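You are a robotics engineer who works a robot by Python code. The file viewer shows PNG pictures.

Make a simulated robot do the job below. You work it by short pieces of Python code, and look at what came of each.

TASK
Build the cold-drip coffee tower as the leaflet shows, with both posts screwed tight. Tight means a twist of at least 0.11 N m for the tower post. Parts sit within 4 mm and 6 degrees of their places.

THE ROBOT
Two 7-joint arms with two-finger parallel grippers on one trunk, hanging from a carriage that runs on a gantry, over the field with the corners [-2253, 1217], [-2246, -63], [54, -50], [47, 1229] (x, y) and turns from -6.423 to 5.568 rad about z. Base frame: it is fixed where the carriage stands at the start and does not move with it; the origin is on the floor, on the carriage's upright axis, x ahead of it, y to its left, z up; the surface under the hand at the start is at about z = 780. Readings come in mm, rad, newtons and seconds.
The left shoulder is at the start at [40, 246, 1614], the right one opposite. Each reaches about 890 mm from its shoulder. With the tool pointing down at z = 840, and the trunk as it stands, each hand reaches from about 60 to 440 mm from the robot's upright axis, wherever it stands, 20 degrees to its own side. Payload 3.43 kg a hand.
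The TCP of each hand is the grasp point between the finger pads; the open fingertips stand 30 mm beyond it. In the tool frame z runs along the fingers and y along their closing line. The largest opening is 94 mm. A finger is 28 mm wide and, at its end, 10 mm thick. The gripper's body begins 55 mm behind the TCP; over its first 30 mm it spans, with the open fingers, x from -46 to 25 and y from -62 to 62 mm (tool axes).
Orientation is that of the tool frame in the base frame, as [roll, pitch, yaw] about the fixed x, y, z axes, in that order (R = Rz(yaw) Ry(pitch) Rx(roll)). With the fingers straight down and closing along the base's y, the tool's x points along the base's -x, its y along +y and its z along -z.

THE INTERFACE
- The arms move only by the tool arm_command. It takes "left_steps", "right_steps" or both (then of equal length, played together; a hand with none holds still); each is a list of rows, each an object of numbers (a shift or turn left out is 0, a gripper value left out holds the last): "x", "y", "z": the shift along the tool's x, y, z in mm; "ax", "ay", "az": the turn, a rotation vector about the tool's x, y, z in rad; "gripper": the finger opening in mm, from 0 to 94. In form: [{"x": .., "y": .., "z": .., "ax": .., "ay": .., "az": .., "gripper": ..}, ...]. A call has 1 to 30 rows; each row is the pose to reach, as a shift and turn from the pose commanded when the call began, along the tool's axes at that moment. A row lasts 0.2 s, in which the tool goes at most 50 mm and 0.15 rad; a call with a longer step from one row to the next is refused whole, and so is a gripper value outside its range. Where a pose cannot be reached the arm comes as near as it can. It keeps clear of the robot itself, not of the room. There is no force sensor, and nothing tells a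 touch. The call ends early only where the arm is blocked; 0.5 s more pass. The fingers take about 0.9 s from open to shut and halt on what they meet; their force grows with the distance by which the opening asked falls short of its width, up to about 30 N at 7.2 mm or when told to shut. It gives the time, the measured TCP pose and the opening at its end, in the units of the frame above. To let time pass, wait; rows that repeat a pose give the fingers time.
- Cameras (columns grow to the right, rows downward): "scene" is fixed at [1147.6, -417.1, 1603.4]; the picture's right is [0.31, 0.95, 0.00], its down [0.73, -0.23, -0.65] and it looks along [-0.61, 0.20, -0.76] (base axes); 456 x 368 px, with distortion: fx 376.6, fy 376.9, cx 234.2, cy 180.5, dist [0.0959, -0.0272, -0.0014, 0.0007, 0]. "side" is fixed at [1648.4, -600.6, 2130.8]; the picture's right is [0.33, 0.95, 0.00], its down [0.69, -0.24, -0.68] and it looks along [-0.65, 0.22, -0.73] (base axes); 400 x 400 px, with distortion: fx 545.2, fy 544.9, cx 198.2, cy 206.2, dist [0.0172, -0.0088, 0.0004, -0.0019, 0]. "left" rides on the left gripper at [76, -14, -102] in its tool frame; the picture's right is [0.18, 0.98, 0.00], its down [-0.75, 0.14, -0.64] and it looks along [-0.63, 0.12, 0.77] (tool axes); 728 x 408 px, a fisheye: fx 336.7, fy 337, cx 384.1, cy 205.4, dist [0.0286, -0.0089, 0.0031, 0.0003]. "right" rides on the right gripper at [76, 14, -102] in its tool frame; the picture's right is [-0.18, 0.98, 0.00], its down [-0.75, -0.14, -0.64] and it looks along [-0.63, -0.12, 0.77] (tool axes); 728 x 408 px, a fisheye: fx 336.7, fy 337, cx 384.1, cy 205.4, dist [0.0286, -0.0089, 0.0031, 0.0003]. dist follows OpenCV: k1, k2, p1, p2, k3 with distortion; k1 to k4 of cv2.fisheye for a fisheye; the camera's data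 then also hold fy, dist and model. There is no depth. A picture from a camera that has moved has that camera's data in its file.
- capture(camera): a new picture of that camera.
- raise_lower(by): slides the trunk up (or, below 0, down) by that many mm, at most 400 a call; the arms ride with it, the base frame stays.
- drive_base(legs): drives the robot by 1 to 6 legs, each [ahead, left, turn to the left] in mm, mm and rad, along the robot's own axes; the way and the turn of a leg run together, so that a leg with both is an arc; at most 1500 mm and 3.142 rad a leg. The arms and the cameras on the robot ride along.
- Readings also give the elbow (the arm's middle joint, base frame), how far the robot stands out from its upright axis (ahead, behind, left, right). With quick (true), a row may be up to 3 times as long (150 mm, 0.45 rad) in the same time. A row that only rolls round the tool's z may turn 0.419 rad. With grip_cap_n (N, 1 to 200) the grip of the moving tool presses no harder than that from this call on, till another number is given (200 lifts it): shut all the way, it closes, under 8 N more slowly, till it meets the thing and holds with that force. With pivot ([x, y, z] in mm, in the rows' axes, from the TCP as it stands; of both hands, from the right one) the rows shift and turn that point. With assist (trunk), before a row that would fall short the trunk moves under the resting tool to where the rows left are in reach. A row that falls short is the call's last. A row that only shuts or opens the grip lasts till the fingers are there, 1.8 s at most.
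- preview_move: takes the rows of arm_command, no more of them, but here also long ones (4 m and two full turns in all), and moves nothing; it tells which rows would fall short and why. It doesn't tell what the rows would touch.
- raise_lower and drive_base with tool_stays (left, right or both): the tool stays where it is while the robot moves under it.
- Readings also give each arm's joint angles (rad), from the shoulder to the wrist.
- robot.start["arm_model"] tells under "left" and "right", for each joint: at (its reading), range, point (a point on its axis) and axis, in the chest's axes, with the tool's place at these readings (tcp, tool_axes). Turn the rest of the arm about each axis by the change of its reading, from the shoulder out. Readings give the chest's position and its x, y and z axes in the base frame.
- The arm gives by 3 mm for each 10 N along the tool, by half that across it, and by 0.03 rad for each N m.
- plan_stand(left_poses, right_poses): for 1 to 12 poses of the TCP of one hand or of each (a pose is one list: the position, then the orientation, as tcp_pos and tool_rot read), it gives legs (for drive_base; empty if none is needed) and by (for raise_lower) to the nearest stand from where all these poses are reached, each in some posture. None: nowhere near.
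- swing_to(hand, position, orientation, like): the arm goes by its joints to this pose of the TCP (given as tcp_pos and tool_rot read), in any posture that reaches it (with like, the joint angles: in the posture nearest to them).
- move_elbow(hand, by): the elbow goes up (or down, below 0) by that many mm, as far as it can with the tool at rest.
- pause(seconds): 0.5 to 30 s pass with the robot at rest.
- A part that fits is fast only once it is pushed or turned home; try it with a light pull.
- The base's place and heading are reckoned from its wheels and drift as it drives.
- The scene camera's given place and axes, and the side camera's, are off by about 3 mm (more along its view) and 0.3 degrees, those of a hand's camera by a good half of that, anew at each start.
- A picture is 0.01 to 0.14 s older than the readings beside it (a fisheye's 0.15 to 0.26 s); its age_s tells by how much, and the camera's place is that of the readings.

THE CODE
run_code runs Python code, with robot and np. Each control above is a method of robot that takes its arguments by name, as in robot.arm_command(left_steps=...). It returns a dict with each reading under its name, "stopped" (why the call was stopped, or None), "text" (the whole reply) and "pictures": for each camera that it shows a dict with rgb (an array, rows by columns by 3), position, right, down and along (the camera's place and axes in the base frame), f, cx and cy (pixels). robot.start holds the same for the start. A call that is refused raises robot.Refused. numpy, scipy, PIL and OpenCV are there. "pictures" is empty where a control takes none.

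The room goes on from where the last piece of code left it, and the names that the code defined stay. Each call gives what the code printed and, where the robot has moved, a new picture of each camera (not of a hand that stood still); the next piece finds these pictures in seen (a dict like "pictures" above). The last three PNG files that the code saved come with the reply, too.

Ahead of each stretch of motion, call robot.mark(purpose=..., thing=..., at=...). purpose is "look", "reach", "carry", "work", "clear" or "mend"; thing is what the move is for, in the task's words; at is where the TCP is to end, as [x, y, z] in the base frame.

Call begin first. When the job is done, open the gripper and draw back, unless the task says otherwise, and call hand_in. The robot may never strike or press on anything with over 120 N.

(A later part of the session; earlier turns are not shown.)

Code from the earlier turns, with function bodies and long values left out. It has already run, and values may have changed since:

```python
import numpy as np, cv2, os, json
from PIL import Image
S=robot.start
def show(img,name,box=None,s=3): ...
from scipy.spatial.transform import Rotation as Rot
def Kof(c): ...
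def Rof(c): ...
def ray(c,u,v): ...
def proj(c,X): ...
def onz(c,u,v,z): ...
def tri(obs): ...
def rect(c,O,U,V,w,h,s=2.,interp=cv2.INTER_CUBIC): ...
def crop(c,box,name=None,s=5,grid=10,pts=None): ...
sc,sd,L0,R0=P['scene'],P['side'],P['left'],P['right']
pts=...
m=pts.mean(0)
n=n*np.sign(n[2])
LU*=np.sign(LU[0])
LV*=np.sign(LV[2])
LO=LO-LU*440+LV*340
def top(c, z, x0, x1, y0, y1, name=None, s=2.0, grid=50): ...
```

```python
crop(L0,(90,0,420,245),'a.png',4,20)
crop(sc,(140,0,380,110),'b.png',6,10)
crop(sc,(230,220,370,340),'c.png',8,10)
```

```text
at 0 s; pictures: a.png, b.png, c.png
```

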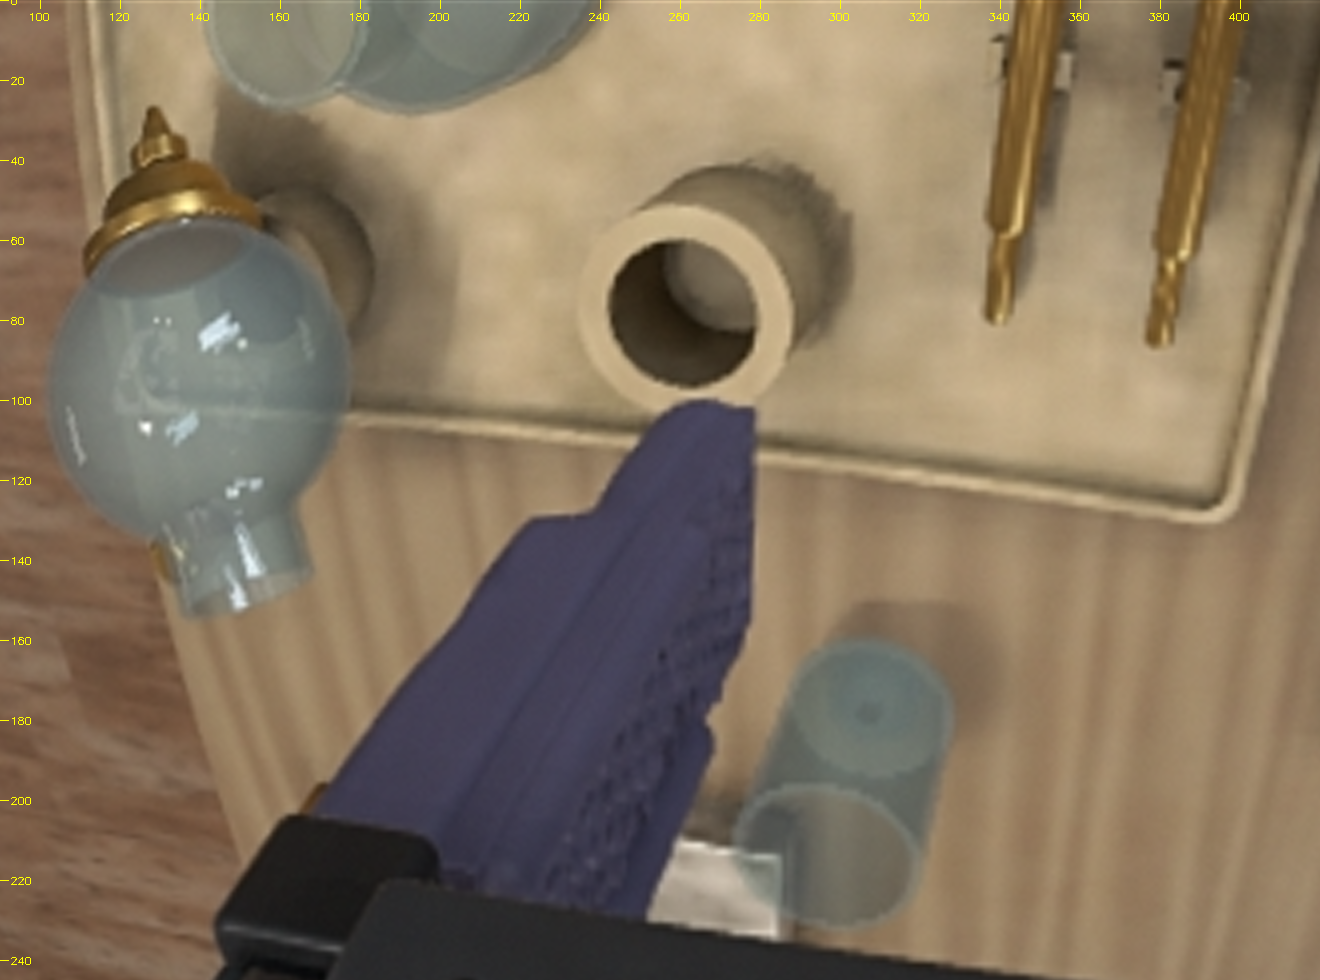

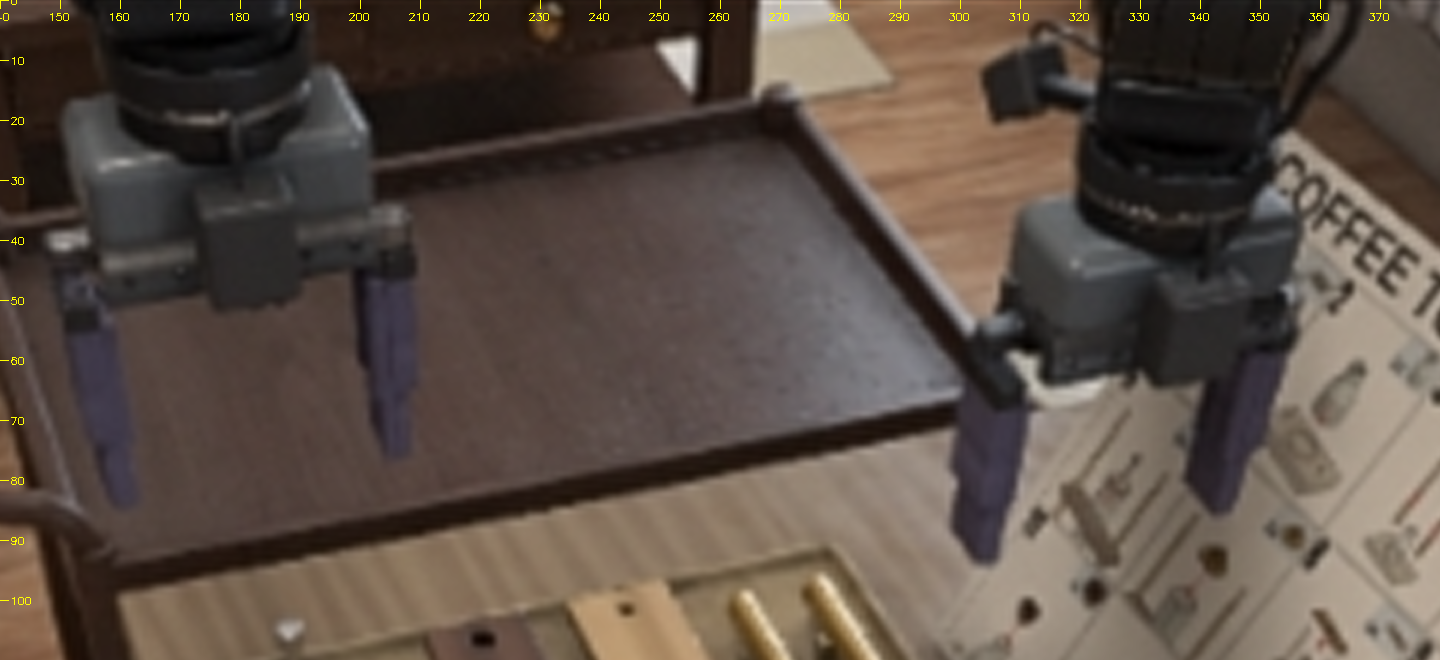

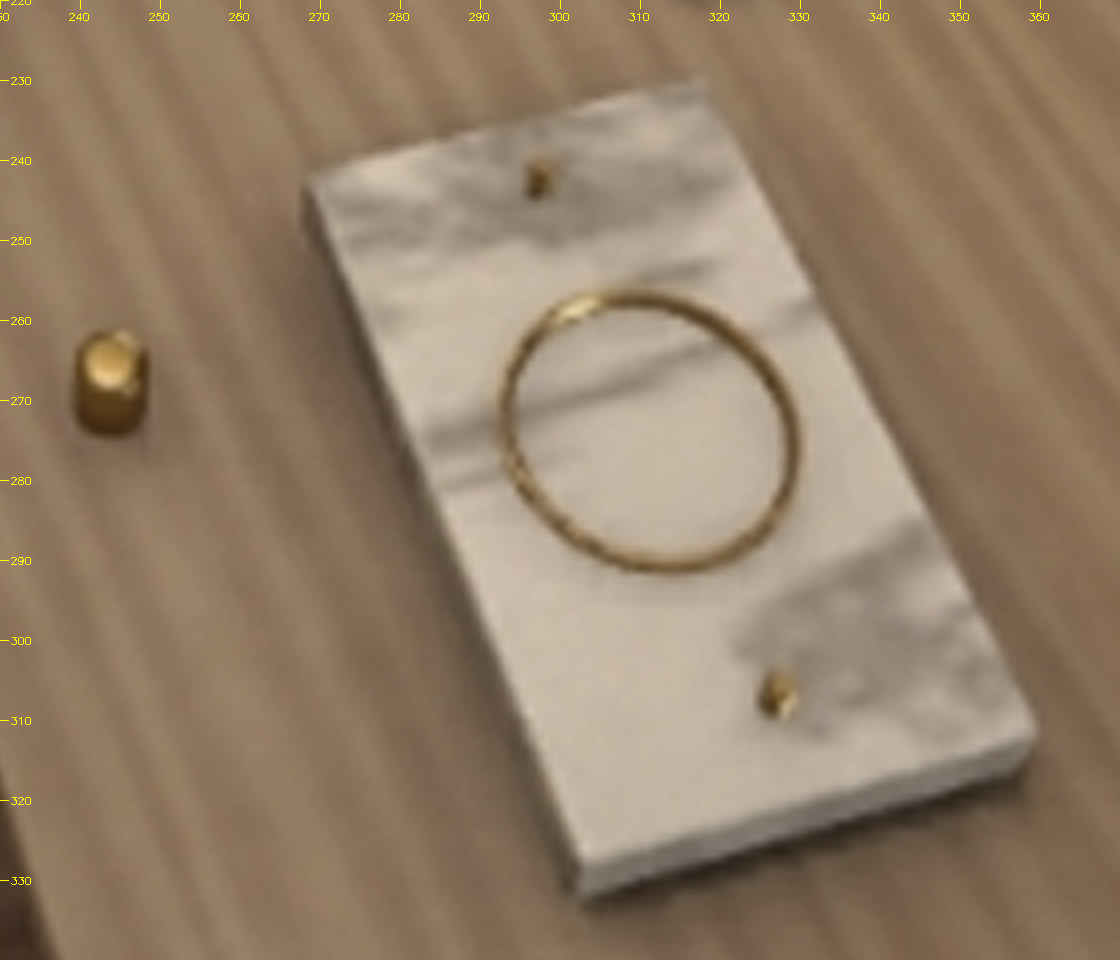

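```python
F={
'ringtop':[(sc,277.3,166.3),(L0,261,78),(R0,557.5,101.3),(sd,233.2,200)],
'tipA':[(sc,303,166.5),(L0,339.8,80.3),(R0,597.5,90.7),(sd,254.7,199.3)],
'tipB':[(sc,317.5,162.8),(L0,379.8,86.3),(R0,621.3,89.2),(sd,267,196.5)],
'valvetip':[(L0,128.7,27),(R0,419.5,76.7)],
'globe':[(sc,230.8,176.3),(L0,140,95.5),(R0,462,136.5),(sd,195.3,208.3)],
'neck':[(L0,151.5,148.5),(sc,247.7,179.7)],
'carafetop':[(sc,241.3,135.5),(R0,521,54.5),(sd,202.7,175)],
'carafebot':[(sc,239.5,161),(R0,492,33)],
'glasstop':[(sc,321,187.8),(L0,296.5,213.7),(sd,266.5,215.3)],
'glassbot':[(sc,316.5,204.5),(L0,307.3,177.5),(sd,265,230)],
'cap1':[(sc,216,224),(R0,411.7,181),(sd,184,246.5)],
'cap2':[(sc,243.8,265),(R0,438.3,235.5),(sd,207,275.3)],
'basecorner1':[(sc,268.5,242.3),(R0,479.7,206.3),(sd,226.3,259.5)],
'basecorner2':[(sc,317.7,230),(L0,285.3,213.5),(sd,265.3,249)],
}
for k,o in F.items():
    X,e=tri(o); print(k,X,e, tri([q for q in o if q[0] is not sd])[0], tri([q for q in o if q[0] is not sd])[1])
```

```text
ringtop [511.4 -88.1 831.9] [2.5, 0.7, 2.9, 3.8] [512.6 -88.5 829.1] [1.4, 0.6, 1.4]
tipA [512.   -8.1 806.2] [3.8, 1.5, 4.0, 5.6] [514.   -7.4 801.5] [1.6, 0.5, 2.0]
tipB [512.1  36.6 805.5] [3.3, 1.0, 4.4, 5.1] [513.8  37.5 801.2] [2.2, 0.5, 2.5]
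valvetip [ 463.3 -268.   812.8] [0.7, 0.7] [ 463.3 -268.   812.8] [0.7, 0.7]
globe [ 530.2 -227.   859.7] [2.4, 1.6, 2.1, 3.7] [ 531.4 -228.   857.3] [0.4, 1.0, 1.0]
neck [ 578.8 -199.6  887.7] [0.9, 0.9] [ 578.8 -199.6  887.7] [0.9, 0.9]
carafetop [ 425.7 -164.9  893.5] [2.2, 1.3, 2.8] [ 426.4 -164.9  890.9] [0.4, 0.4]
carafebot [ 425.  -167.3  788.9] [0.9, 0.9] [ 425.  -167.3  788.9] [0.9, 0.9]
glasstop [648.4 -32.6 879.7] [4.0, 0.9, 3.8] [650.9 -33.  876.7] [1.0, 1.0]
glassbot [648.1 -31.8 809.6] [3.8, 1.9, 3.6] [650.1 -32.5 806.4] [1.5, 1.5]
cap1 [ 625.7 -297.9  807.1] [3.1, 2.9, 4.3] [ 627.2 -299.5  803.9] [1.4, 1.4]
cap2 [ 752.4 -267.2  805.1] [4.1, 3.4, 5.3] [ 754.9 -268.8  801.2] [1.5, 1.5]
basecorner1 [ 708.3 -189.   794.5] [3.7, 5.4, 5.7] [ 710.5 -190.4  790.6] [3.1, 3.1]
basecorner2 [718.8 -62.  807.8] [4.2, 1.6, 4.2] [721.3 -63.  804.3] [1.1, 1.1]
at 0 s; pictures: none, as the robot has not moved
```

```python
from scipy.optimize import least_squares
AM=S['arm_model']
def rv(v): return Rot.from_rotvec(v).as_matrix()
def fk(q,side='left',full=False):
    m=AM[side]; R=np.eye(3); t=np.zeros(3); pts=[]; axs=[]
    for i in range(7):
        p=R@np.array(m['point'][i])+t; a=R@np.array(m['axis'][i]); a/=np.linalg.norm(a)
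        pts.append(p); axs.append(a)
        Ri=rv(a*(q[i]-m['at'][i])); R=Ri@R; t=Ri@(t-p)+p
    p=R@np.array(m['tcp'])+t; Rt=R@np.array(m['tool_axes']).T
    return (p,Rt,np.array(pts),np.array(axs)) if full else (p,Rt)
def Rz(a): return rv([0,0,a])
def ik(p,R,stand,q0,side='left',it=60,qn=None):
    x,y,h,z=stand; pl=Rz(-h)@(np.array(p,float)-[x,y,z]); Rl=Rz(-h)@R
    lim=np.array(AM[side]['range']); q=np.array(q0,float); mid=lim.mean(1); half=(lim[:,1]-lim[:,0])/2
    for k in range(it):
        pp,RR,pts,axs=fk(q,side,True)
        e=np.r_[(pl-pp)/300,Rot.from_matrix(Rl@RR.T).as_rotvec()]
        J=np.r_[np.cross(axs,pp-pts).T/300,axs.T]
        Ji=J.T@np.linalg.inv(J@J.T+1e-3*np.eye(6))
        u=(q-mid)/half; g=-0.15*u**5 if k<it-8 else 0*u
        dq=Ji@e+(np.eye(7)-Ji@J)@g
        dq*=min(1,0.3/max(np.abs(dq).max(),1e-9))
        q=np.clip(q+dq,lim[:,0]+0.02,lim[:,1]-0.02)
    pp,RR,pts,axs=fk(q,side,True)
    return q,np.linalg.norm(pl-pp),np.linalg.norm(Rot.from_matrix(Rl@RR.T).as_rotvec()),Rz(h)@pts[3]+[x,y,z]
def D(az,tilt=0.):
    """tool down; tool x (camera side) points to azimuth az (deg); tilt>0 swings the fingers toward tool +x side (camera goes on top)"""
    a=np.radians(az); x=np.array([np.cos(a),np.sin(a),0]); z=np.array([0,0,-1.]); y=np.cross(z,x)
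    return np.c_[x,y,z]@rv([0,np.radians(tilt),0])
print(D(180),D(0,55),D(0,-35))
poses={'carafe':([426,-166,880],D(180)),'carafe90':([426,-166,880],D(90)),'carafe270':([426,-166,880],D(270)),
'carplace':([822,-127,900],D(180)),'carplace90':([822,-127,900],D(90)),'carplace270':([822,-127,900],D(270)),
'postpick':([310,37,818],D(0,-35)),'postfar':([890,-129,945],D(0,55)),'postnear':([725,-124,945],D(0,55)),
'postfar-30':([890,-129,945],D(-30,55)),'postfar+30':([890,-129,945],D(30,55)),
'postnear-45':([725,-124,945],D(-45,55)),'postnear+45':([725,-124,945],D(45,55)),
'topfar':([904,-129,1110],D(180)),'topnear':([740,-124,1110],D(180)),'shelf':([260,-150,815],D(180)),'shelfplace':([800,-127,975],D(180)),
'filter':([185,-265,850],D(180)),'stopper':([822,-127,1260],D(180)),'stopper_hi':([822,-127,1320],D(180)),'cap':([755,-269,812],D(180))}
for stand in [(48,-48,np.radians(-60),1480),(48,-48,np.radians(-75),1480)]:
    print(stand)
    for k,(p,R) in poses.items():
        best=None
        for j7 in(0,2,-2):
            r=ik(p,R,stand,[0.3,0.6,-0.2,1.2,0,-1.2,j7])
            c=r[1]+300*r[2]+0.01*abs(r[0][6])
            if best is None or c<best[0]: best=(c,r)
        q,ep,er,el=best[1]
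        print('%12s'%k,np.round(q,2).tolist(),round(ep,1),round(er,3),el)
```

```text
[[-1.  0.  0.]
 [ 0.  1.  0.]
 [ 0.  0. -1.]] [[ 0.6  0.   0.8]
 [ 0.  -1.   0. ]
 [ 0.8  0.  -0.6]] [[ 0.8  0.  -0.6]
 [ 0.  -1.   0. ]
 [-0.6  0.  -0.8]]
(48, -48, np.float64(-1.0471975511965976), 1480)
      carafe [-0.37, -0.07, 0.04, 1.8, 0.35, -1.42, 0.63] 0.0 0.0 [ 213.2  110.3 1154. ]
    carafe90 [-0.36, 0.05, 0.14, 1.79, -0.59, -1.4, -0.05] 0.0 0.0 [ 253.7  129.6 1152.8]
   carafe270 [-0.32, -0.15, 0.04, 1.77, 0.79, -1.39, 1.75] 0.0 0.0 [ 200.7   80.6 1151.9]
    carplace [0.52, 0.42, 0.64, 0.6, 0.03, -1.26, 0.27] 0.0 0.0 [ 502.6  -29.9 1231.4]
  carplace90 [0.54, 0.57, 0.42, 0.44, -0.53, -1.13, -0.7] 0.0 0.0 [ 533.2   -7.2 1256.4]
 carplace270 [0.65, 0.4, 0.75, 0.47, 0.49, -1.15, 1.35] 0.0 0.0 [ 512.7  -59.7 1251.6]
    postpick [-0.44, 0.82, -0.51, 1.55, -0.96, -0.22, -0.71] 0.0 0.0 [ 446.3  227.3 1248.5]
     postfar [0.51, 0.99, -1.2, 1.0, -0.0, -0.78, -1.08] 0.0 0.0 [ 569.6   76.6 1303.1]
    postnear [0.45, 1.12, -1.42, 1.56, 0.22, -1.22, -1.01] 0.0 0.0 [ 573.4  116.6 1323.3]
  postfar-30 [0.43, 1.1, -1.27, 0.99, 0.24, -0.27, -1.36] 0.0 0.0 [ 572.2  111.9 1318.8]
  postfar+30 [0.66, 0.72, -1.01, 0.61, -0.28, -1.07, -0.85] 0.0 0.0 [ 548.4  -13.  1276.3]
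 postnear-45 [0.21, 1.26, -1.37, 1.51, 0.58, -0.39, -1.61] 0.0 0.0 [ 569.8  167.7 1352.5]
 postnear+45 [0.27, 0.69, -0.56, 1.2, -0.51, -1.69, -0.52] 0.0 0.0 [ 507.4   56.9 1226.3]
      topfar [0.72, 0.58, 0.55, 0.79, 0.06, -1.68, 0.21] 0.0 0.0 [ 554.   -35.2 1291.2]
     topnear [0.26, 0.25, 0.63, 1.66, 0.09, -1.99, 0.29] 5.2 0.027 [ 423.    -2.3 1173.7]
       shelf [-0.49, 0.11, -0.46, 1.68, 0.32, -1.17, 1.21] 0.0 0.0 [ 234.9  169.2 1168.5]
  shelfplace [0.37, 0.31, 0.66, 1.1, 0.08, -1.58, 0.24] 0.0 0.0 [ 455.6  -18.  1193.8]
      filter [-0.18, 0.02, -0.8, 1.52, 0.55, -1.34, 1.31] 0.0 0.0 [ 247.5   67.6 1142.5]
     stopper [0.62, 0.5, 0.58, 1.45, 0.01, -1.99, 0.29] 45.2 0.238 [ 529.6  -35.2 1260.2]
  stopper_hi [0.74, 0.56, 0.52, 1.45, 0.01, -1.99, 0.29] 68.0 0.358 [ 552.1  -42.3 1291.4]
         cap [0.77, 0.35, 0.33, 0.05, 0.0, -0.88, 0.58] 40.1 0.016 [ 511.5 -104.6 1275.8]
(48, -48, np.float64(-1.3089969389957472), 1480)
      carafe [-0.5, -0.26, 0.41, 1.92, 0.11, -1.36, 0.72] 0.0 0.0 [ 187.7   85.2 1176.2]
    carafe90 [-0.53, -0.02, 0.41, 1.88, -0.78, -1.31, 0.13] 0.0 0.0 [ 263.   119.5 1172.8]
   carafe270 [-0.42, -0.35, 0.41, 1.9, 0.55, -1.34, 1.82] 0.0 0.0 [ 168.8   53.1 1173.8]
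    carplace [0.23, 0.45, 1.06, 0.86, -0.02, -1.36, 0.22] 0.0 0.0 [ 482.6  -58.4 1197.6]
  carplace90 [0.35, 0.99, -0.38, 0.38, -1.07, -0.22, 0.28] 0.0 0.0 [ 587.8  -43.2 1306. ]
 carplace270 [0.44, 0.46, 1.15, 0.71, 0.71, -1.21, 1.02] 0.0 0.0 [ 501.  -108.8 1222.3]
    postpick [-0.82, 0.62, -0.11, 1.55, -0.92, -0.22, -0.85] 0.0 0.0 [ 435.5  203.  1267.1]
     postfar [-0.07, 1.22, -0.8, 1.16, 0.0, -0.79, -0.84] 0.0 0.0 [ 599.4   45.5 1341.8]
    postnear [-0.08, 1.31, -1.08, 1.67, 0.19, -1.23, -0.74] 0.0 0.0 [ 607.5   53.9 1366.3]
  postfar-30 [-0.13, 1.28, -1.02, 1.08, 0.43, -0.34, -1.09] 0.0 0.0 [ 603.    58.7 1357.7]
  postfar+30 [0.14, 1.0, -0.54, 0.9, -0.39, -1.11, -0.67] 0.0 0.0 [ 576.8   -3.7 1288.6]
 postnear-45 [-0.21, 1.37, -1.29, 1.52, 0.89, -0.48, -1.42] 0.0 0.0 [ 607.7   72.5 1382. ]
 postnear+45 [-0.2, 0.75, -0.05, 1.38, -0.54, -1.69, -0.47] 0.0 0.0 [ 513.4   55.4 1230.1]
      topfar [0.38, 0.68, 0.99, 1.01, 0.05, -1.78, 0.14] 0.0 0.0 [ 549.4  -67.2 1257.1]
     topnear [0.1, 0.25, 1.04, 1.78, 0.08, -1.99, 0.18] 11.9 0.063 [ 415.3  -41.9 1161.9]
       shelf [-0.65, 0.11, -0.31, 1.76, 0.22, -1.1, 1.42] 0.0 0.0 [ 276.6  158.1 1192.6]
  shelfplace [0.17, 0.33, 1.06, 1.26, 0.07, -1.63, 0.15] 0.0 0.0 [ 445.1  -54.4 1175.7]
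      filter [-0.32, 0.06, -0.63, 1.65, 0.6, -1.31, 1.35] 0.0 0.0 [ 275.    56.9 1149.9]
     stopper [0.36, 0.62, 0.99, 1.59, 0.01, -1.99, 0.19] 58.9 0.31 [ 535.1  -69.  1242.3]
  stopper_hi [-0.42, 2.55, -1.06, 1.58, 0.18, 0.86, -2.84] 8.9 0.018 [ 533.5  -86.5 1715.4]
         cap [0.69, 0.59, -2.54, 0.09, -0.01, 0.78, -2.66] 4.6 0.002 [ 507.2 -136.9 1238.7]
at 0 s; pictures: none, as the robot has not moved
```

```python
print('cart handle',tri([(sc,124,34),(sd,88,80)]),tri([(sc,270,16),(sd,229,59)]),tri([(sc,135,83),(sd,116,134)]))
print(onz(sc,124,34,850),onz(sc,135,83,850))
stand=(48,-44,np.radians(-70),1613.5)
print(ik([463,32,1059],D(180),stand,S['left_joint angles']))
state={}
def upd(r):
    for k,v in r.items():
        if k not in('pictures','text'): state[k]=v
    return r
upd(S)
def meas(side='left'):
    return np.array(state[side+'_tcp_pos'],float),Rot.from_euler('xyz',state[side+'_tool_rot']).as_matrix()
def brief(side='left'):
    print('t',state.get('clock'),'tcp',state[side+'_tcp_pos'],'rot',state[side+'_tool_rot'],'grip',state[side+'_gripper_width'],'q',state[side+'_joint angles'],'elbow',state[side+'_elbow'],'chest',state['chest position'],'stopped',state['stopped'])
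```

```text
cart handle (array([-431.6, -394.1,  768.1]), [1.0, 1.0]) (array([-406.8,  255. ,  758.4]), [2.2, 2.2]) (array([ 260.6, -405.4, 1002.3]), [2.9, 2.9])
[-275.6 -397.1  850. ] [  40.9 -404.9  850. ]
(array([-0.1, -0.4,  1.6,  2.1, -1.2, -1.5,  0.9]), np.float64(79.96958905788028), np.float64(0.1405466842416709), array([ 190.5,    0.4, 1289.1]))
at 0 s; pictures: none, as the robot has not moved
```

```python
for p0 in ([463,32,1059],[426,-166,1040]):
    q=ik(p0,D(180),(2.5,-1,0,1613.5),S['left_joint angles'])[0]
    for f in np.linspace(0,1,8):
        st=(2.5+45*f,-1-43*f,np.radians(-70)*f,1613.5)
        q,ep,er,el=ik(p0,D(180),st,q,it=25)
        print(round(f,2),np.round(q,2).tolist(),round(ep,1),round(er,3),el)
print(robot.plan_stand(left_poses=[[426,-166,900,3.1416,0,3.1416],[822,-127,920,3.1416,0,3.1416],[904,-129,1110,3.1416,0,3.1416],[260,-150,815,3.1416,0,3.1416]]))
```

```text
0.0 [0.23, -0.1, -0.43, 1.29, -0.25, -1.53, 0.68] 0.0 0.0 [ 146.8  199.9 1292.8]
0.14 [0.09, -0.02, -0.26, 1.49, -0.25, -1.57, 0.69] 0.0 0.0 [ 146.4  202.1 1278.8]
0.29 [-0.07, 0.0, -0.08, 1.66, -0.23, -1.59, 0.67] 0.0 0.0 [ 144.2  199.5 1273.4]
0.43 [-0.22, -0.03, 0.11, 1.8, -0.2, -1.58, 0.61] 0.0 0.0 [ 139.4  190.5 1276.1]
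0.57 [-0.35, -0.12, 0.32, 1.92, -0.17, -1.55, 0.53] 0.0 0.0 [ 131.   170.7 1286.1]
0.71 [-0.42, -0.27, 0.56, 2.01, -0.14, -1.51, 0.39] 0.0 0.0 [ 119.1  132.4 1301.1]
0.86 [-0.38, -0.38, 0.88, 2.08, -0.15, -1.47, 0.22] 49.5 0.1 [ 133.8   86.6 1305.7]
1.0 [-0.13, -0.38, 1.4, 2.18, -0.26, -1.48, 0.05] 165.8 0.303 [ 187.7    5.4 1289.8]
0.0 [0.54, -0.38, -0.77, 0.63, -0.39, -1.26, 1.22] 18.5 0.023 [ 218.6   98.8 1361.9]
0.14 [0.41, -0.21, -0.67, 0.95, -0.51, -1.37, 1.36] 0.0 0.0 [ 226.8  112.1 1324. ]
0.29 [0.28, -0.09, -0.52, 1.19, -0.58, -1.45, 1.45] 0.0 0.0 [ 233.7  121.5 1298. ]
0.43 [0.13, -0.01, -0.35, 1.39, -0.6, -1.51, 1.47] 0.0 0.0 [ 236.2  125.6 1281.5]
0.57 [-0.03, 0.03, -0.17, 1.57, -0.59, -1.53, 1.46] 0.0 0.0 [ 235.8  127.  1273.9]
0.71 [-0.19, 0.02, 0.01, 1.72, -0.57, -1.53, 1.44] 0.0 0.0 [ 233.7  126.4 1275. ]
0.86 [-0.34, -0.03, 0.19, 1.85, -0.56, -1.5, 1.42] 0.0 0.0 [ 229.   122.2 1284. ]
1.0 [-0.47, -0.12, 0.39, 1.95, -0.6, -1.45, 1.41] 0.0 0.0 [ 220.7  111.3 1299.2]
{'stopped': None, 'text': 'legs: [[53.6, -1.8, 0.0], [0.0, 0.0, -1.571]]\nby: -300.0', 'legs': [[53.6, -1.8, 0.0], [0.0, 0.0, -1.571]], 'by': -300.0, 'pictures': {}}
at 0 s; pictures: scene, side
```

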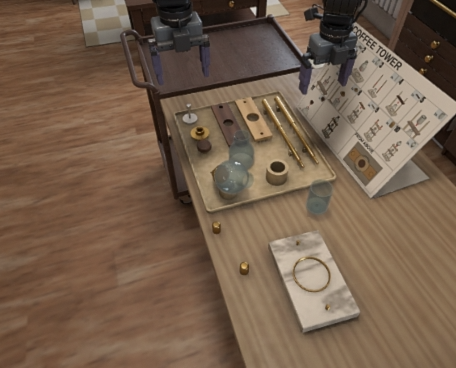

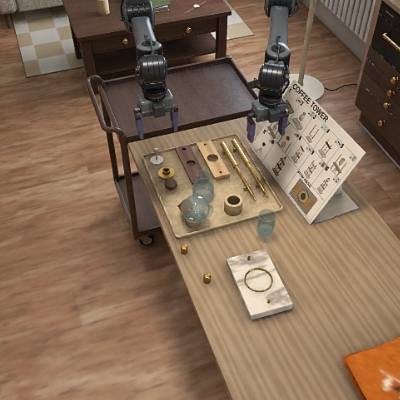

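```python
robot.mark(purpose='reach',thing='carafe',at=[426,-166,1040])
r=upd(robot.drive_base(legs=[[0,0,-0.41]])); brief(); print(state['robot x, y, heading'])
C1=robot.capture(camera='left')['pictures']['left']
x,y,h=state['robot x, y, heading']
d=Rz(-h)@np.array([48-x,-42-y,0])
r=upd(robot.drive_base(legs=[[float(d[0]),float(d[1]),0],[0,0,float(np.radians(-75)-h)]],tool_stays='left')); print(r['text'])
```

```text
t 1.5 tcp [435.0, -159.8, 1058.7] rot [3.141, 0.0, 2.723] grip 93.6 q [0.23, -0.103, -0.442, 1.281, -0.134, -1.534, 0.588] elbow [211.6, 122.7, 1292.5] chest [-0.0, 0.7, 1613.5] stopped None
[1.2, 0.3, -0.422]
clock: 9.6
left_tcp_pos: [434.8, -162.6, 1058.5]
left_tool_rot: [3.139, -0.004, 2.713]
left_gripper_width: 93.6
left_joint angles: [-0.45, -0.108, 0.223, 1.986, -0.014, -1.529, 0.485]
left_elbow: [210.4, 119.5, 1295.8]
right_tcp_pos: [-61.2, -530.8, 1116.6]
right_tool_rot: [3.14, 0.0, 1.993]
right_gripper_width: 94.2
right_joint angles: [-0.08, -0.007, 0.14, 1.829, 0.021, -1.749, -0.161]
right_elbow: [-159.1, -184.9, 1273.8]
trunk travel left (down, up): [-767.0, 14.0]
robot x, y, heading: [50.4, -41.5, -1.146]
stands out: [447.0, 149.0, 360.0, 362.0]
chest position: [48.6, -43.0, 1612.3]
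chest axes: [[0.4106, -0.9118, 0.0], [0.9118, 0.4106, 0.0], [0.0, 0.0, 1.0]]
cut short: leg 2
at 10 s; pictures: scene, right, left, side
```

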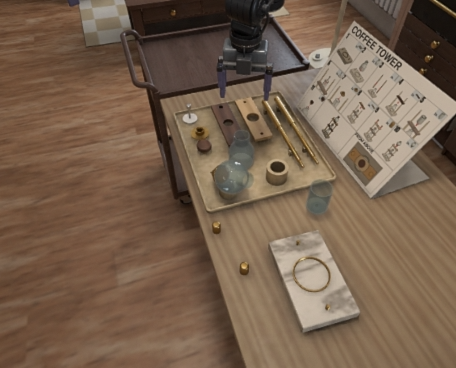

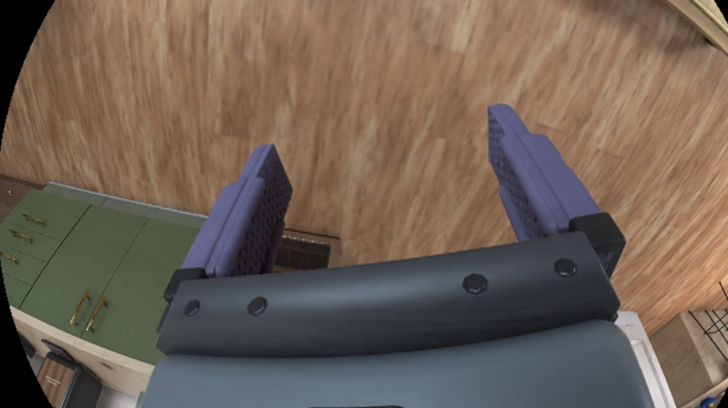

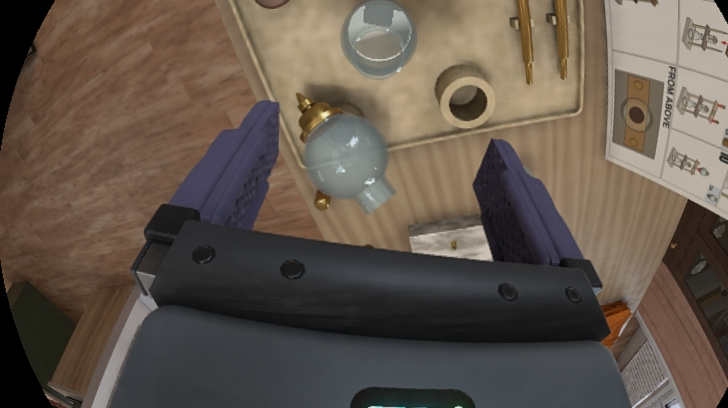

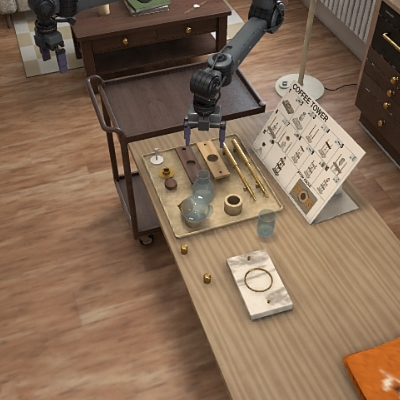

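```python
C2=seen['left']; sc2=seen['scene']; sd2=seen['side']
Image.fromarray(rect(sc2,LO+LU*20-LV*50,LU,-LV,430,300,3.2)).save('a.png')
crop(C2,(270,0,520,260),'b.png',4.5,20)
Image.fromarray(rect(C2,LO+LU*180-LV*130,LU,-LV,270,220,4)).save('c.png')
```

```text
at 10 s; pictures: a.png, b.png, c.png
```

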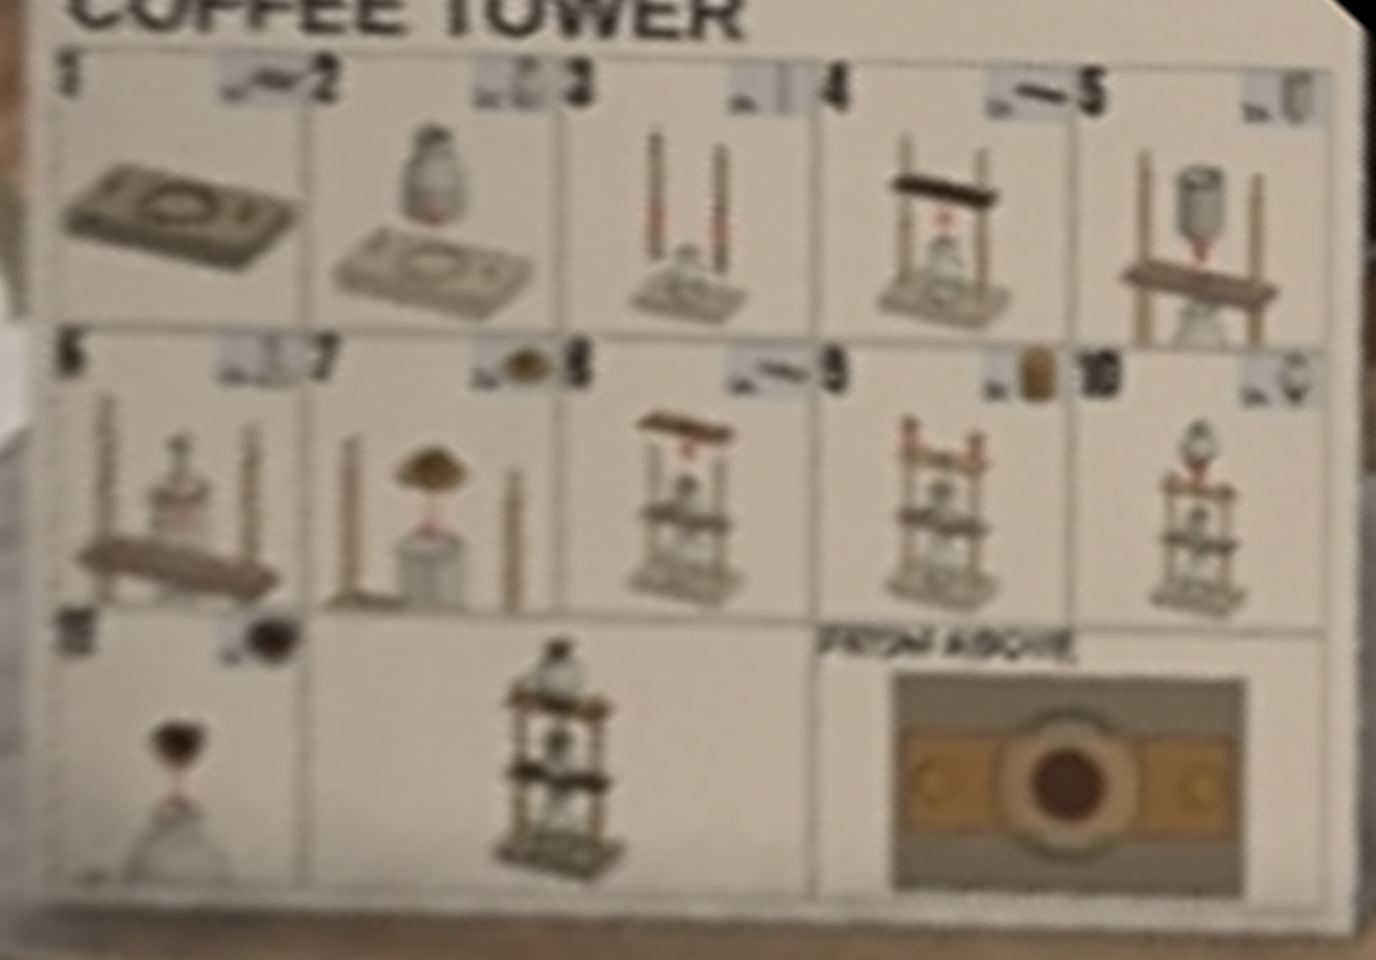

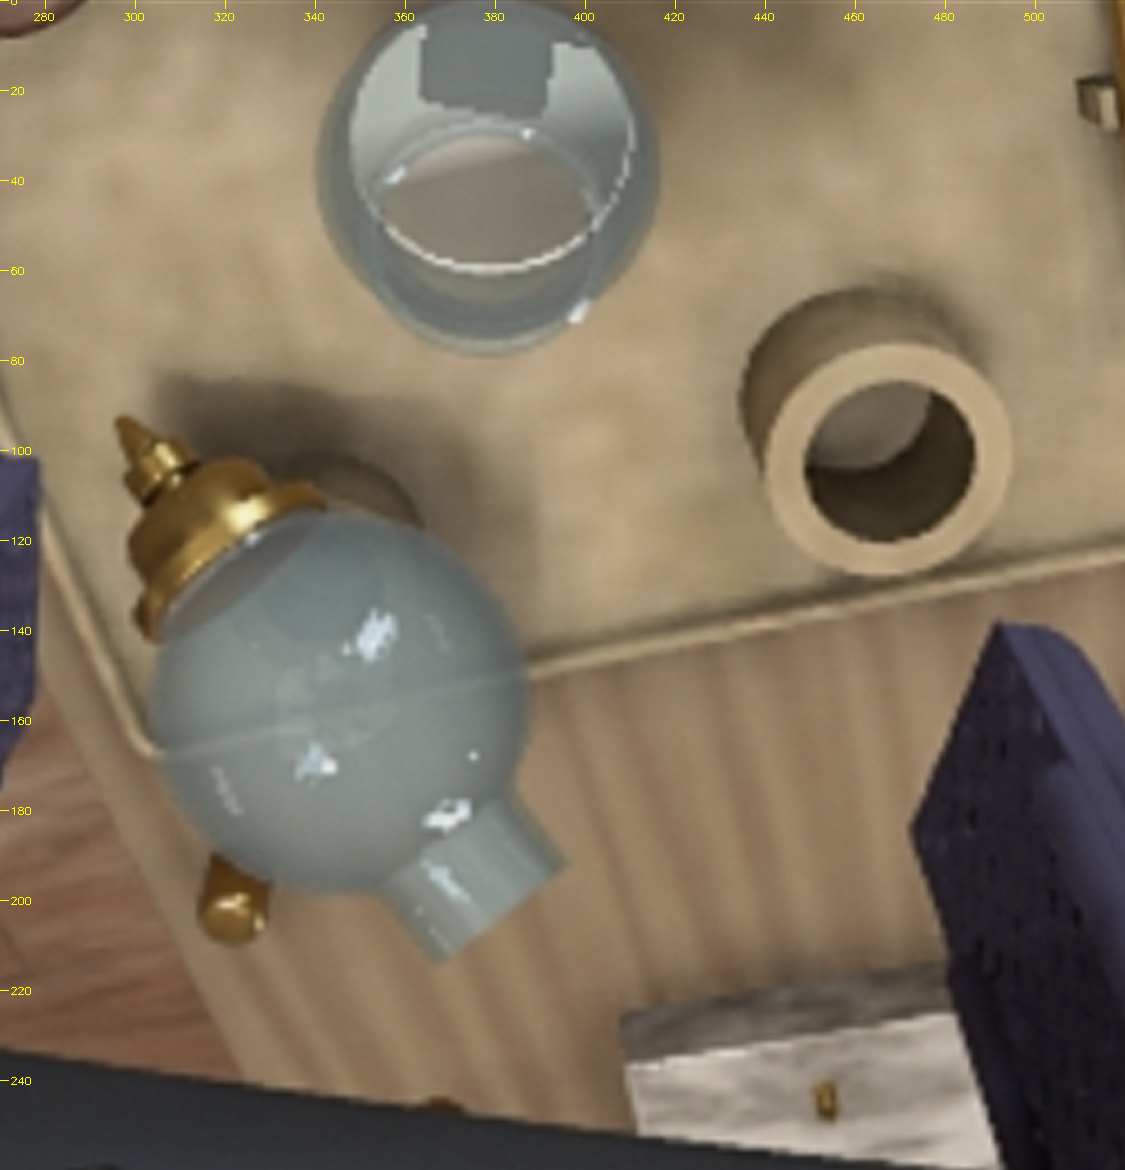

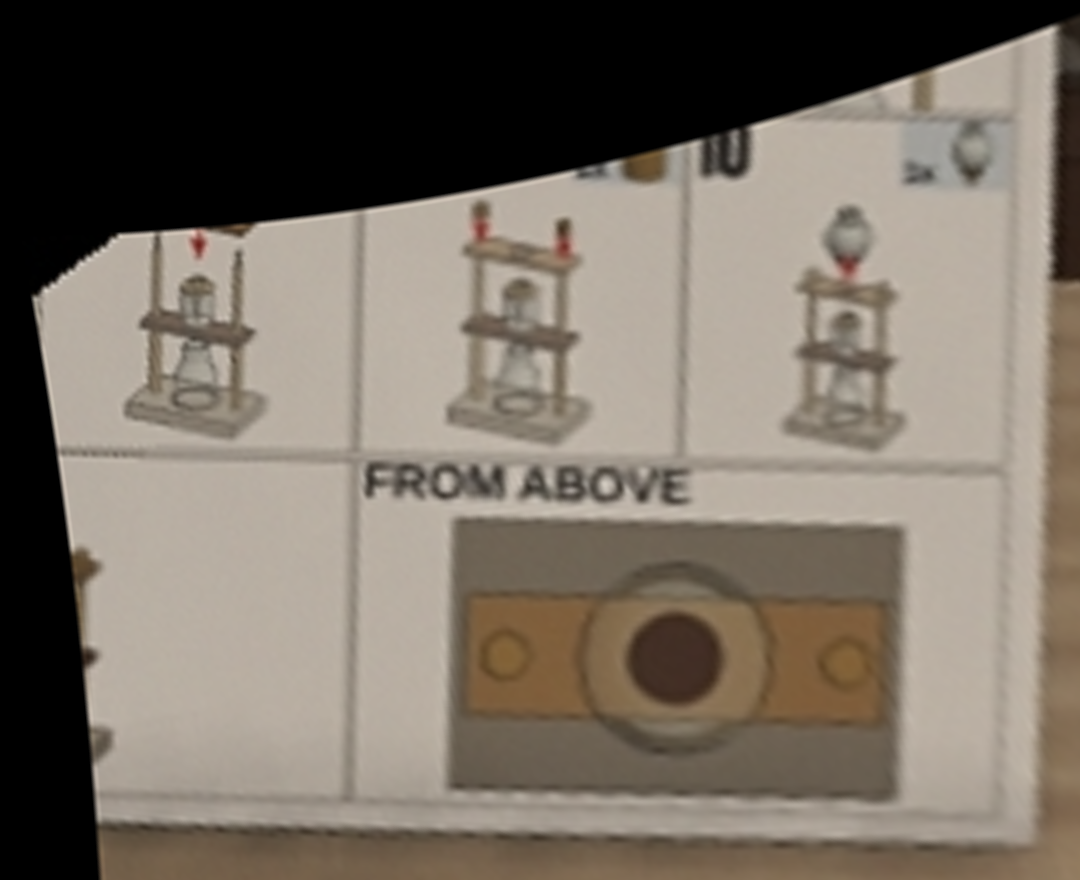

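```python
for k,uv,z in [('ringtop',(467.5,102),829.5),('valve',(297,93),812.8),('globe',(345.5,156),857.3),('neck',(382,203),887.7),('cartop',(378.5,52.5),891),('carbot',(379.3,29),789),('cap1',(322,202),803),('corner1',(409,236),803),('stud top',(453.5,241),815),('stud bot',(453.7,248),803)]:
    print(k,onz(C2,*uv,z))
print('stud scene',onz(sc,297.7,240.8,815),onz(sc,297,243.7,803),onz(sc,327.7,305.3,815),onz(sc,326.5,308.3,803))
print(tri([(C2,453.5,241),(sc,297.7,240.8)]),tri([(C2,409,236),(sc,268.5,242.3)]))
print('rim dia',np.linalg.norm(onz(C2,353,52.5,891)-onz(C2,404,52.5,891)),'body',np.linalg.norm(onz(C2,340.5,37,840)-onz(C2,416.5,37,840)))
print(C1['position'],C2['position'])
crop(C1,(270,0,520,260),'b.png',4.5,20)
```

```text
ringtop [511.1 -87.  829.5]
valve [ 462.3 -265.6  812.8]
globe [ 530.2 -225.6  857.3]
neck [ 577.9 -197.6  887.7]
cartop [ 423.8 -162.   891. ]
carbot [ 422.3 -161.9  789. ]
cap1 [ 623.3 -295.1  803. ]
corner1 [ 717.7 -190.7  803. ]
stud top [ 733.2 -126.   815. ]
stud bot [ 762.3 -126.7  803. ]
stud scene [ 740.6 -125.8  815. ] [ 741.4 -126.4  803. ] [ 903.2 -130.6  815. ] [ 904.5 -131.7  803. ]
(array([ 738.3, -125. ,  810.6]), [0.8, 0.8]) (array([ 717.2, -190.7,  803.5]), [0.1, 0.1])
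rim dia 40.7711284274716 body 70.97015585838682
[ 360.2 -142.2 1161.3] [ 359.2 -142.5 1162.4]
at 10 s; pictures: b.png
```

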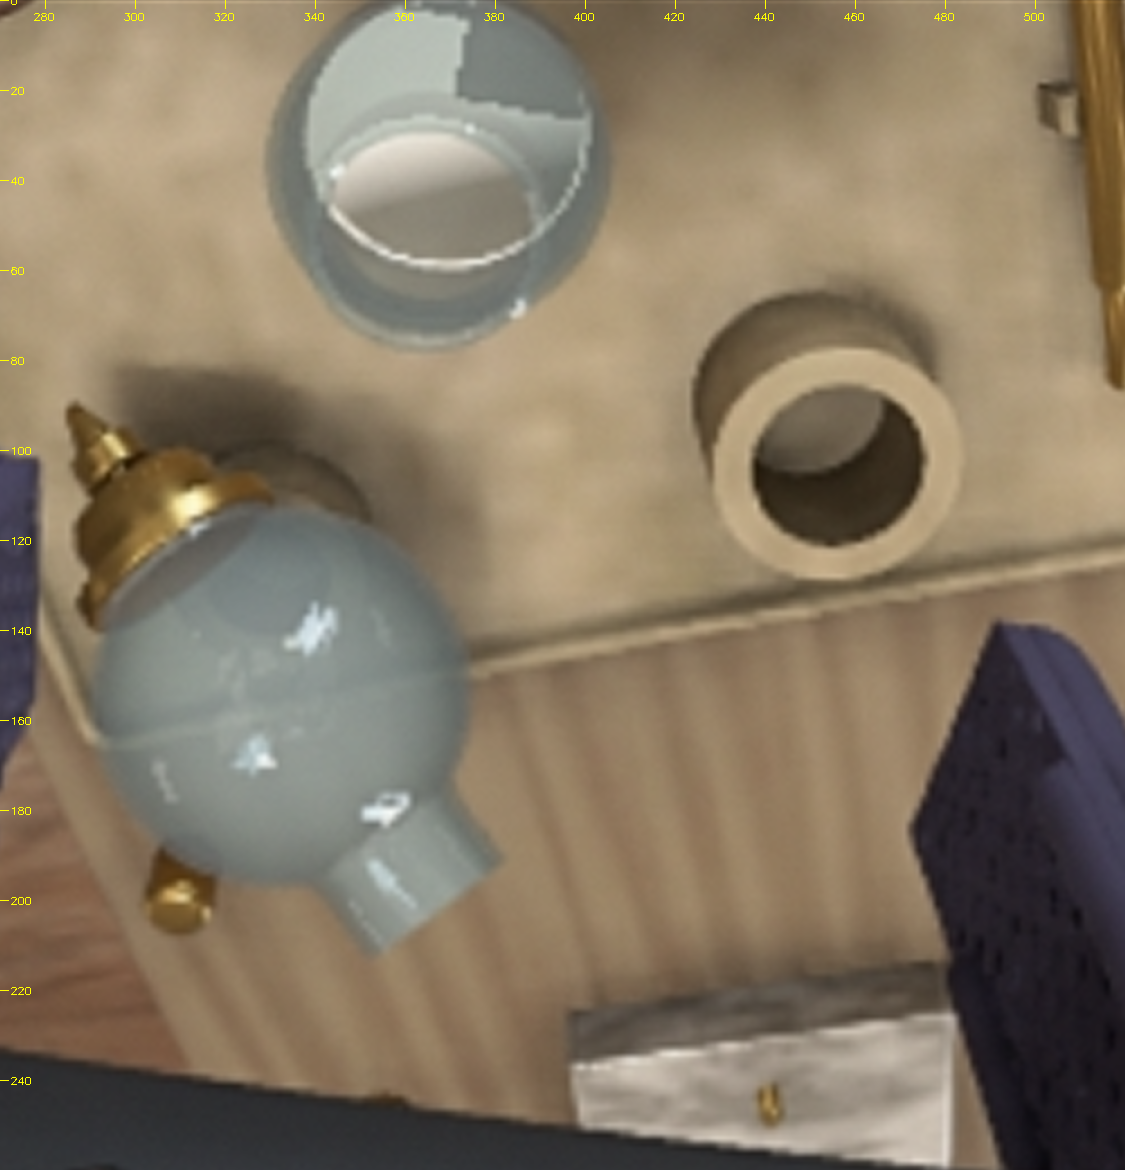

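```python
from scipy.spatial.transform import Slerp
cmd={}
def sync(side='left'): cmd[side]=meas(side)
def rows_from(poses,side='left',ref=None):
    p0,R0_=ref if ref is not None else cmd[side]
    rows=[]
    for p,R,g in poses:
        d=R0_.T@(np.asarray(p,float)-p0); a=Rot.from_matrix(R0_.T@R).as_rotvec()
        row=dict(x=float(d[0]),y=float(d[1]),z=float(d[2]),ax=float(a[0]),ay=float(a[1]),az=float(a[2]))
        if g is not None: row['gripper']=float(g)
        rows.append(row)
    return rows
def path(wps,v=40.,w=0.12,blend=40.,side='left',start=None,ease=True,g0=None):
    """wps: list of (p,R,grip). Smooth path through way points, corners rounded, eased at both ends."""
    p0,R0_=start if start is not None else cmd[side]
    Ps=[np.array(p0,float)];Rs=[R0_];Gs=[g0]
    for p,R,g in wps:
        Ps.append(np.array(p,float) if p is not None else Ps[-1]);Rs.append(R if R is not None else Rs[-1]);Gs.append(g)
    c=[0]
    for i in range(1,len(Ps)):
        c.append(c[-1]+max(np.linalg.norm(Ps[i]-Ps[i-1])/v,Rot.from_matrix(Rs[i-1].T@Rs[i]).magnitude()/w,1e-3))
    c=np.array(c);T=c[-1];sl=Slerp(c,Rot.from_matrix(np.array(Rs)));Ps=np.array(Ps)
    def pos(s): return np.array([np.interp(s,c,Ps[:,k]) for k in range(3)])
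    if ease and T>1.5:
        n=int(np.ceil(T+1.5)); wt=np.ones(n); wt[0]=wt[-1]=0.4
        if n>4: wt[1]=wt[-2]=0.85
        while (wt/wt.sum()*T).max()>1.001:
            n+=1; wt=np.ones(n); wt[0]=wt[-1]=0.4
            if n>4: wt[1]=wt[-2]=0.85
    else: n=max(1,int(np.ceil(T-1e-6))); wt=np.ones(n)
    ss=np.minimum(np.cumsum(wt)/wt.sum()*T,T); out=[]
    for s in ss:
        h=min(blend/v,s,T-s)
        sm=np.linspace(s-h,s+h,9).clip(0,T)
        p=np.mean([pos(u) for u in sm],0); R=sl(sm).mean().as_matrix()
        i=min(int(np.searchsorted(c,s-1e-9)),len(c)-1)
        out.append((p,R,Gs[max(i,1)]))
    return out
def play(poses,side='left',quiet=False,**kw):
    for i in range(0,len(poses),30):
        ch=poses[i:i+30]
        r=upd(robot.arm_command(**{side+'_steps':rows_from(ch,side)},**kw))
        cmd[side]=(np.array(ch[-1][0],float),ch[-1][1])
        extra=[l for l in r['text'].split('\n') if l.split(':')[0] not in S and l.split(':')[0] not in ('clock',)]
        if extra or r['stopped']: print('NOTE',r['stopped'],extra)
        if r['stopped'] or any('short' in e for e in extra): break
    if not quiet: rep(side)
    return r
def rep(side='left'):
    p,R=meas(side); pc,Rc=cmd[side]
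    print('t',state['clock'],'tcp',p,'meas-cmd',p-pc,'rot err mrad',Rot.from_matrix(R@Rc.T).as_rotvec()*1000,'grip',state[side+'_gripper_width'],'q',state[side+'_joint angles'],'chest z',state['chest position'][2])
def go(wps,side='left',v=40.,w=0.12,blend=40.,quiet=False,**kw):
    return play(path(wps,v,w,blend,side),side,quiet,**kw)
def prev(wps,side='left',v=40.,w=0.12,blend=40.):
    ps=path(wps,v,w,blend,side)
    if len(ps)>30: ps=[ps[int(i)] for i in np.linspace(0,len(ps)-1,30)]
    print(len(ps),robot.preview_move(**{side+'_steps':rows_from(ps,side)})['text'])
def grip(g,side='left',**kw):
    p,R=cmd[side]; return play([(p,R,g)],side,**kw)
def lift(by,**kw):
    z0=state['chest position'][2]; p0=meas()[0]
    r=upd(robot.raise_lower(by=by,**kw))
    if 'tool_stays' not in kw:
        cmd['left']=(cmd['left'][0]+[0,0,by],cmd['left'][1])
    print('stopped',r['stopped'],[l for l in r['text'].split('\n') if l.split(':')[0] not in S]); rep(); return r
def cam(n='left'): return robot.capture(camera=n)['pictures'][n]
r=robot.capture(camera='left'); print(r['text'])
sync()
robot.mark(purpose='reach',thing='carafe',at=[423.5,-162,903])
lift(-120)
```

```text
taken
stopped None []
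t 11.6 tcp [ 434.4 -162.3  939.9] meas-cmd [-0.4  0.3  1.4] rot err mrad [ 0.9 -0.4 -0. ] grip 93.6 q [-0.45, -0.11, 0.229, 1.986, -0.035, -1.527, 0.501] chest z 1493.2
at 12 s; pictures: scene, right, left, side
```

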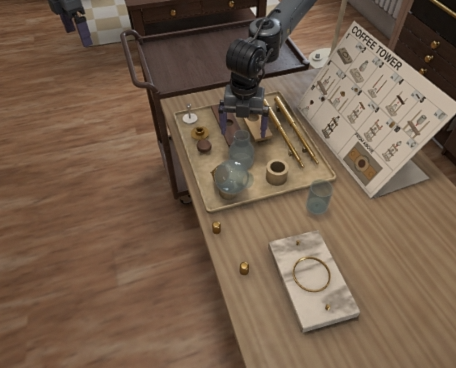

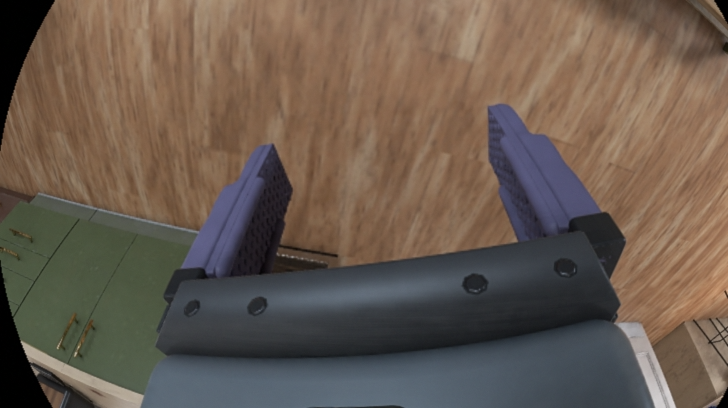

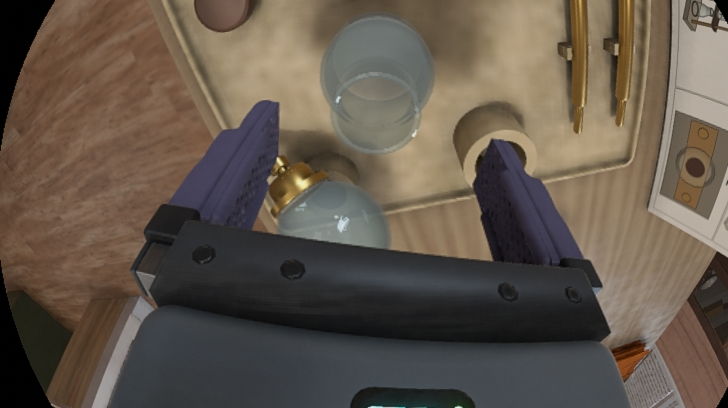

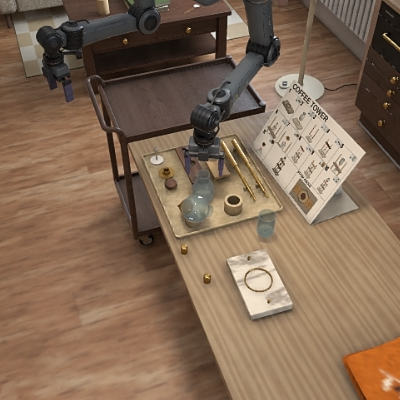

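```python
def snap(c=None):
    c=dict(c if c is not None else seen['left']); c['tcp'],c['Rt']=meas(); c['grip']=state['left_gripper_width']; return c
C3=snap()
def circ(c,r,n=48,ax=None):
    t=np.linspace(0,2*np.pi,n,endpoint=False)
    if ax is None: u,v=np.array([1.,0,0]),np.array([0,1.,0])
    else:
        ax=np.array(ax,float)/np.linalg.norm(ax); u=np.cross(ax,[0.3,0.5,0.81]); u/=np.linalg.norm(u); v=np.cross(ax,u)
    return np.array(c,float)+r*(np.cos(t)[:,None]*u+np.sin(t)[:,None]*v)
def fitcirc(obs,x0,fixz=None,fixr=None):
    def f(x):
        z=fixz if fixz is not None else x[2]; r=fixr if fixr is not None else x[3]
        return [np.hypot(*(onz(c,u,v,z)[:2]-x[:2]))-r for c,pts in obs for u,v in pts]
    s=least_squares(f,x0); x=s.x.copy()
    if fixz is not None: x[2]=fixz
    if fixr is not None: x[3]=fixr
    return x,float(np.sqrt(np.mean(s.fun**2)))
p,R=meas()
print('cam in tool',R.T@(C3['position']-p))
tips=np.array([[sx*14,sy*46.8,30] for sx in(-1,1) for sy in(-1,1)]+[[sx*14,sy*46.8,0] for sx in(-1,1) for sy in(-1,1)])
pp=proj(C3,p+tips@R.T); print(pp)
crop(C3,(230,0,550,210),'a.png',4,20,pts=np.r_[pp,proj(C3,circ([423.5,-162,891],20.5)),proj(C3,circ([423.5,-162,784],35))])
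```

```text
cam in tool [  76.8  -13.6 -101.9]
[[280.4 160.7]
 [469.3 189.1]
 [281.4 107. ]
 [488.6 141.5]
 [263.  200.7]
 [482.2 231. ]
 [260.4 141. ]
 [507.6 179.8]]
at 12 s; pictures: a.png
```

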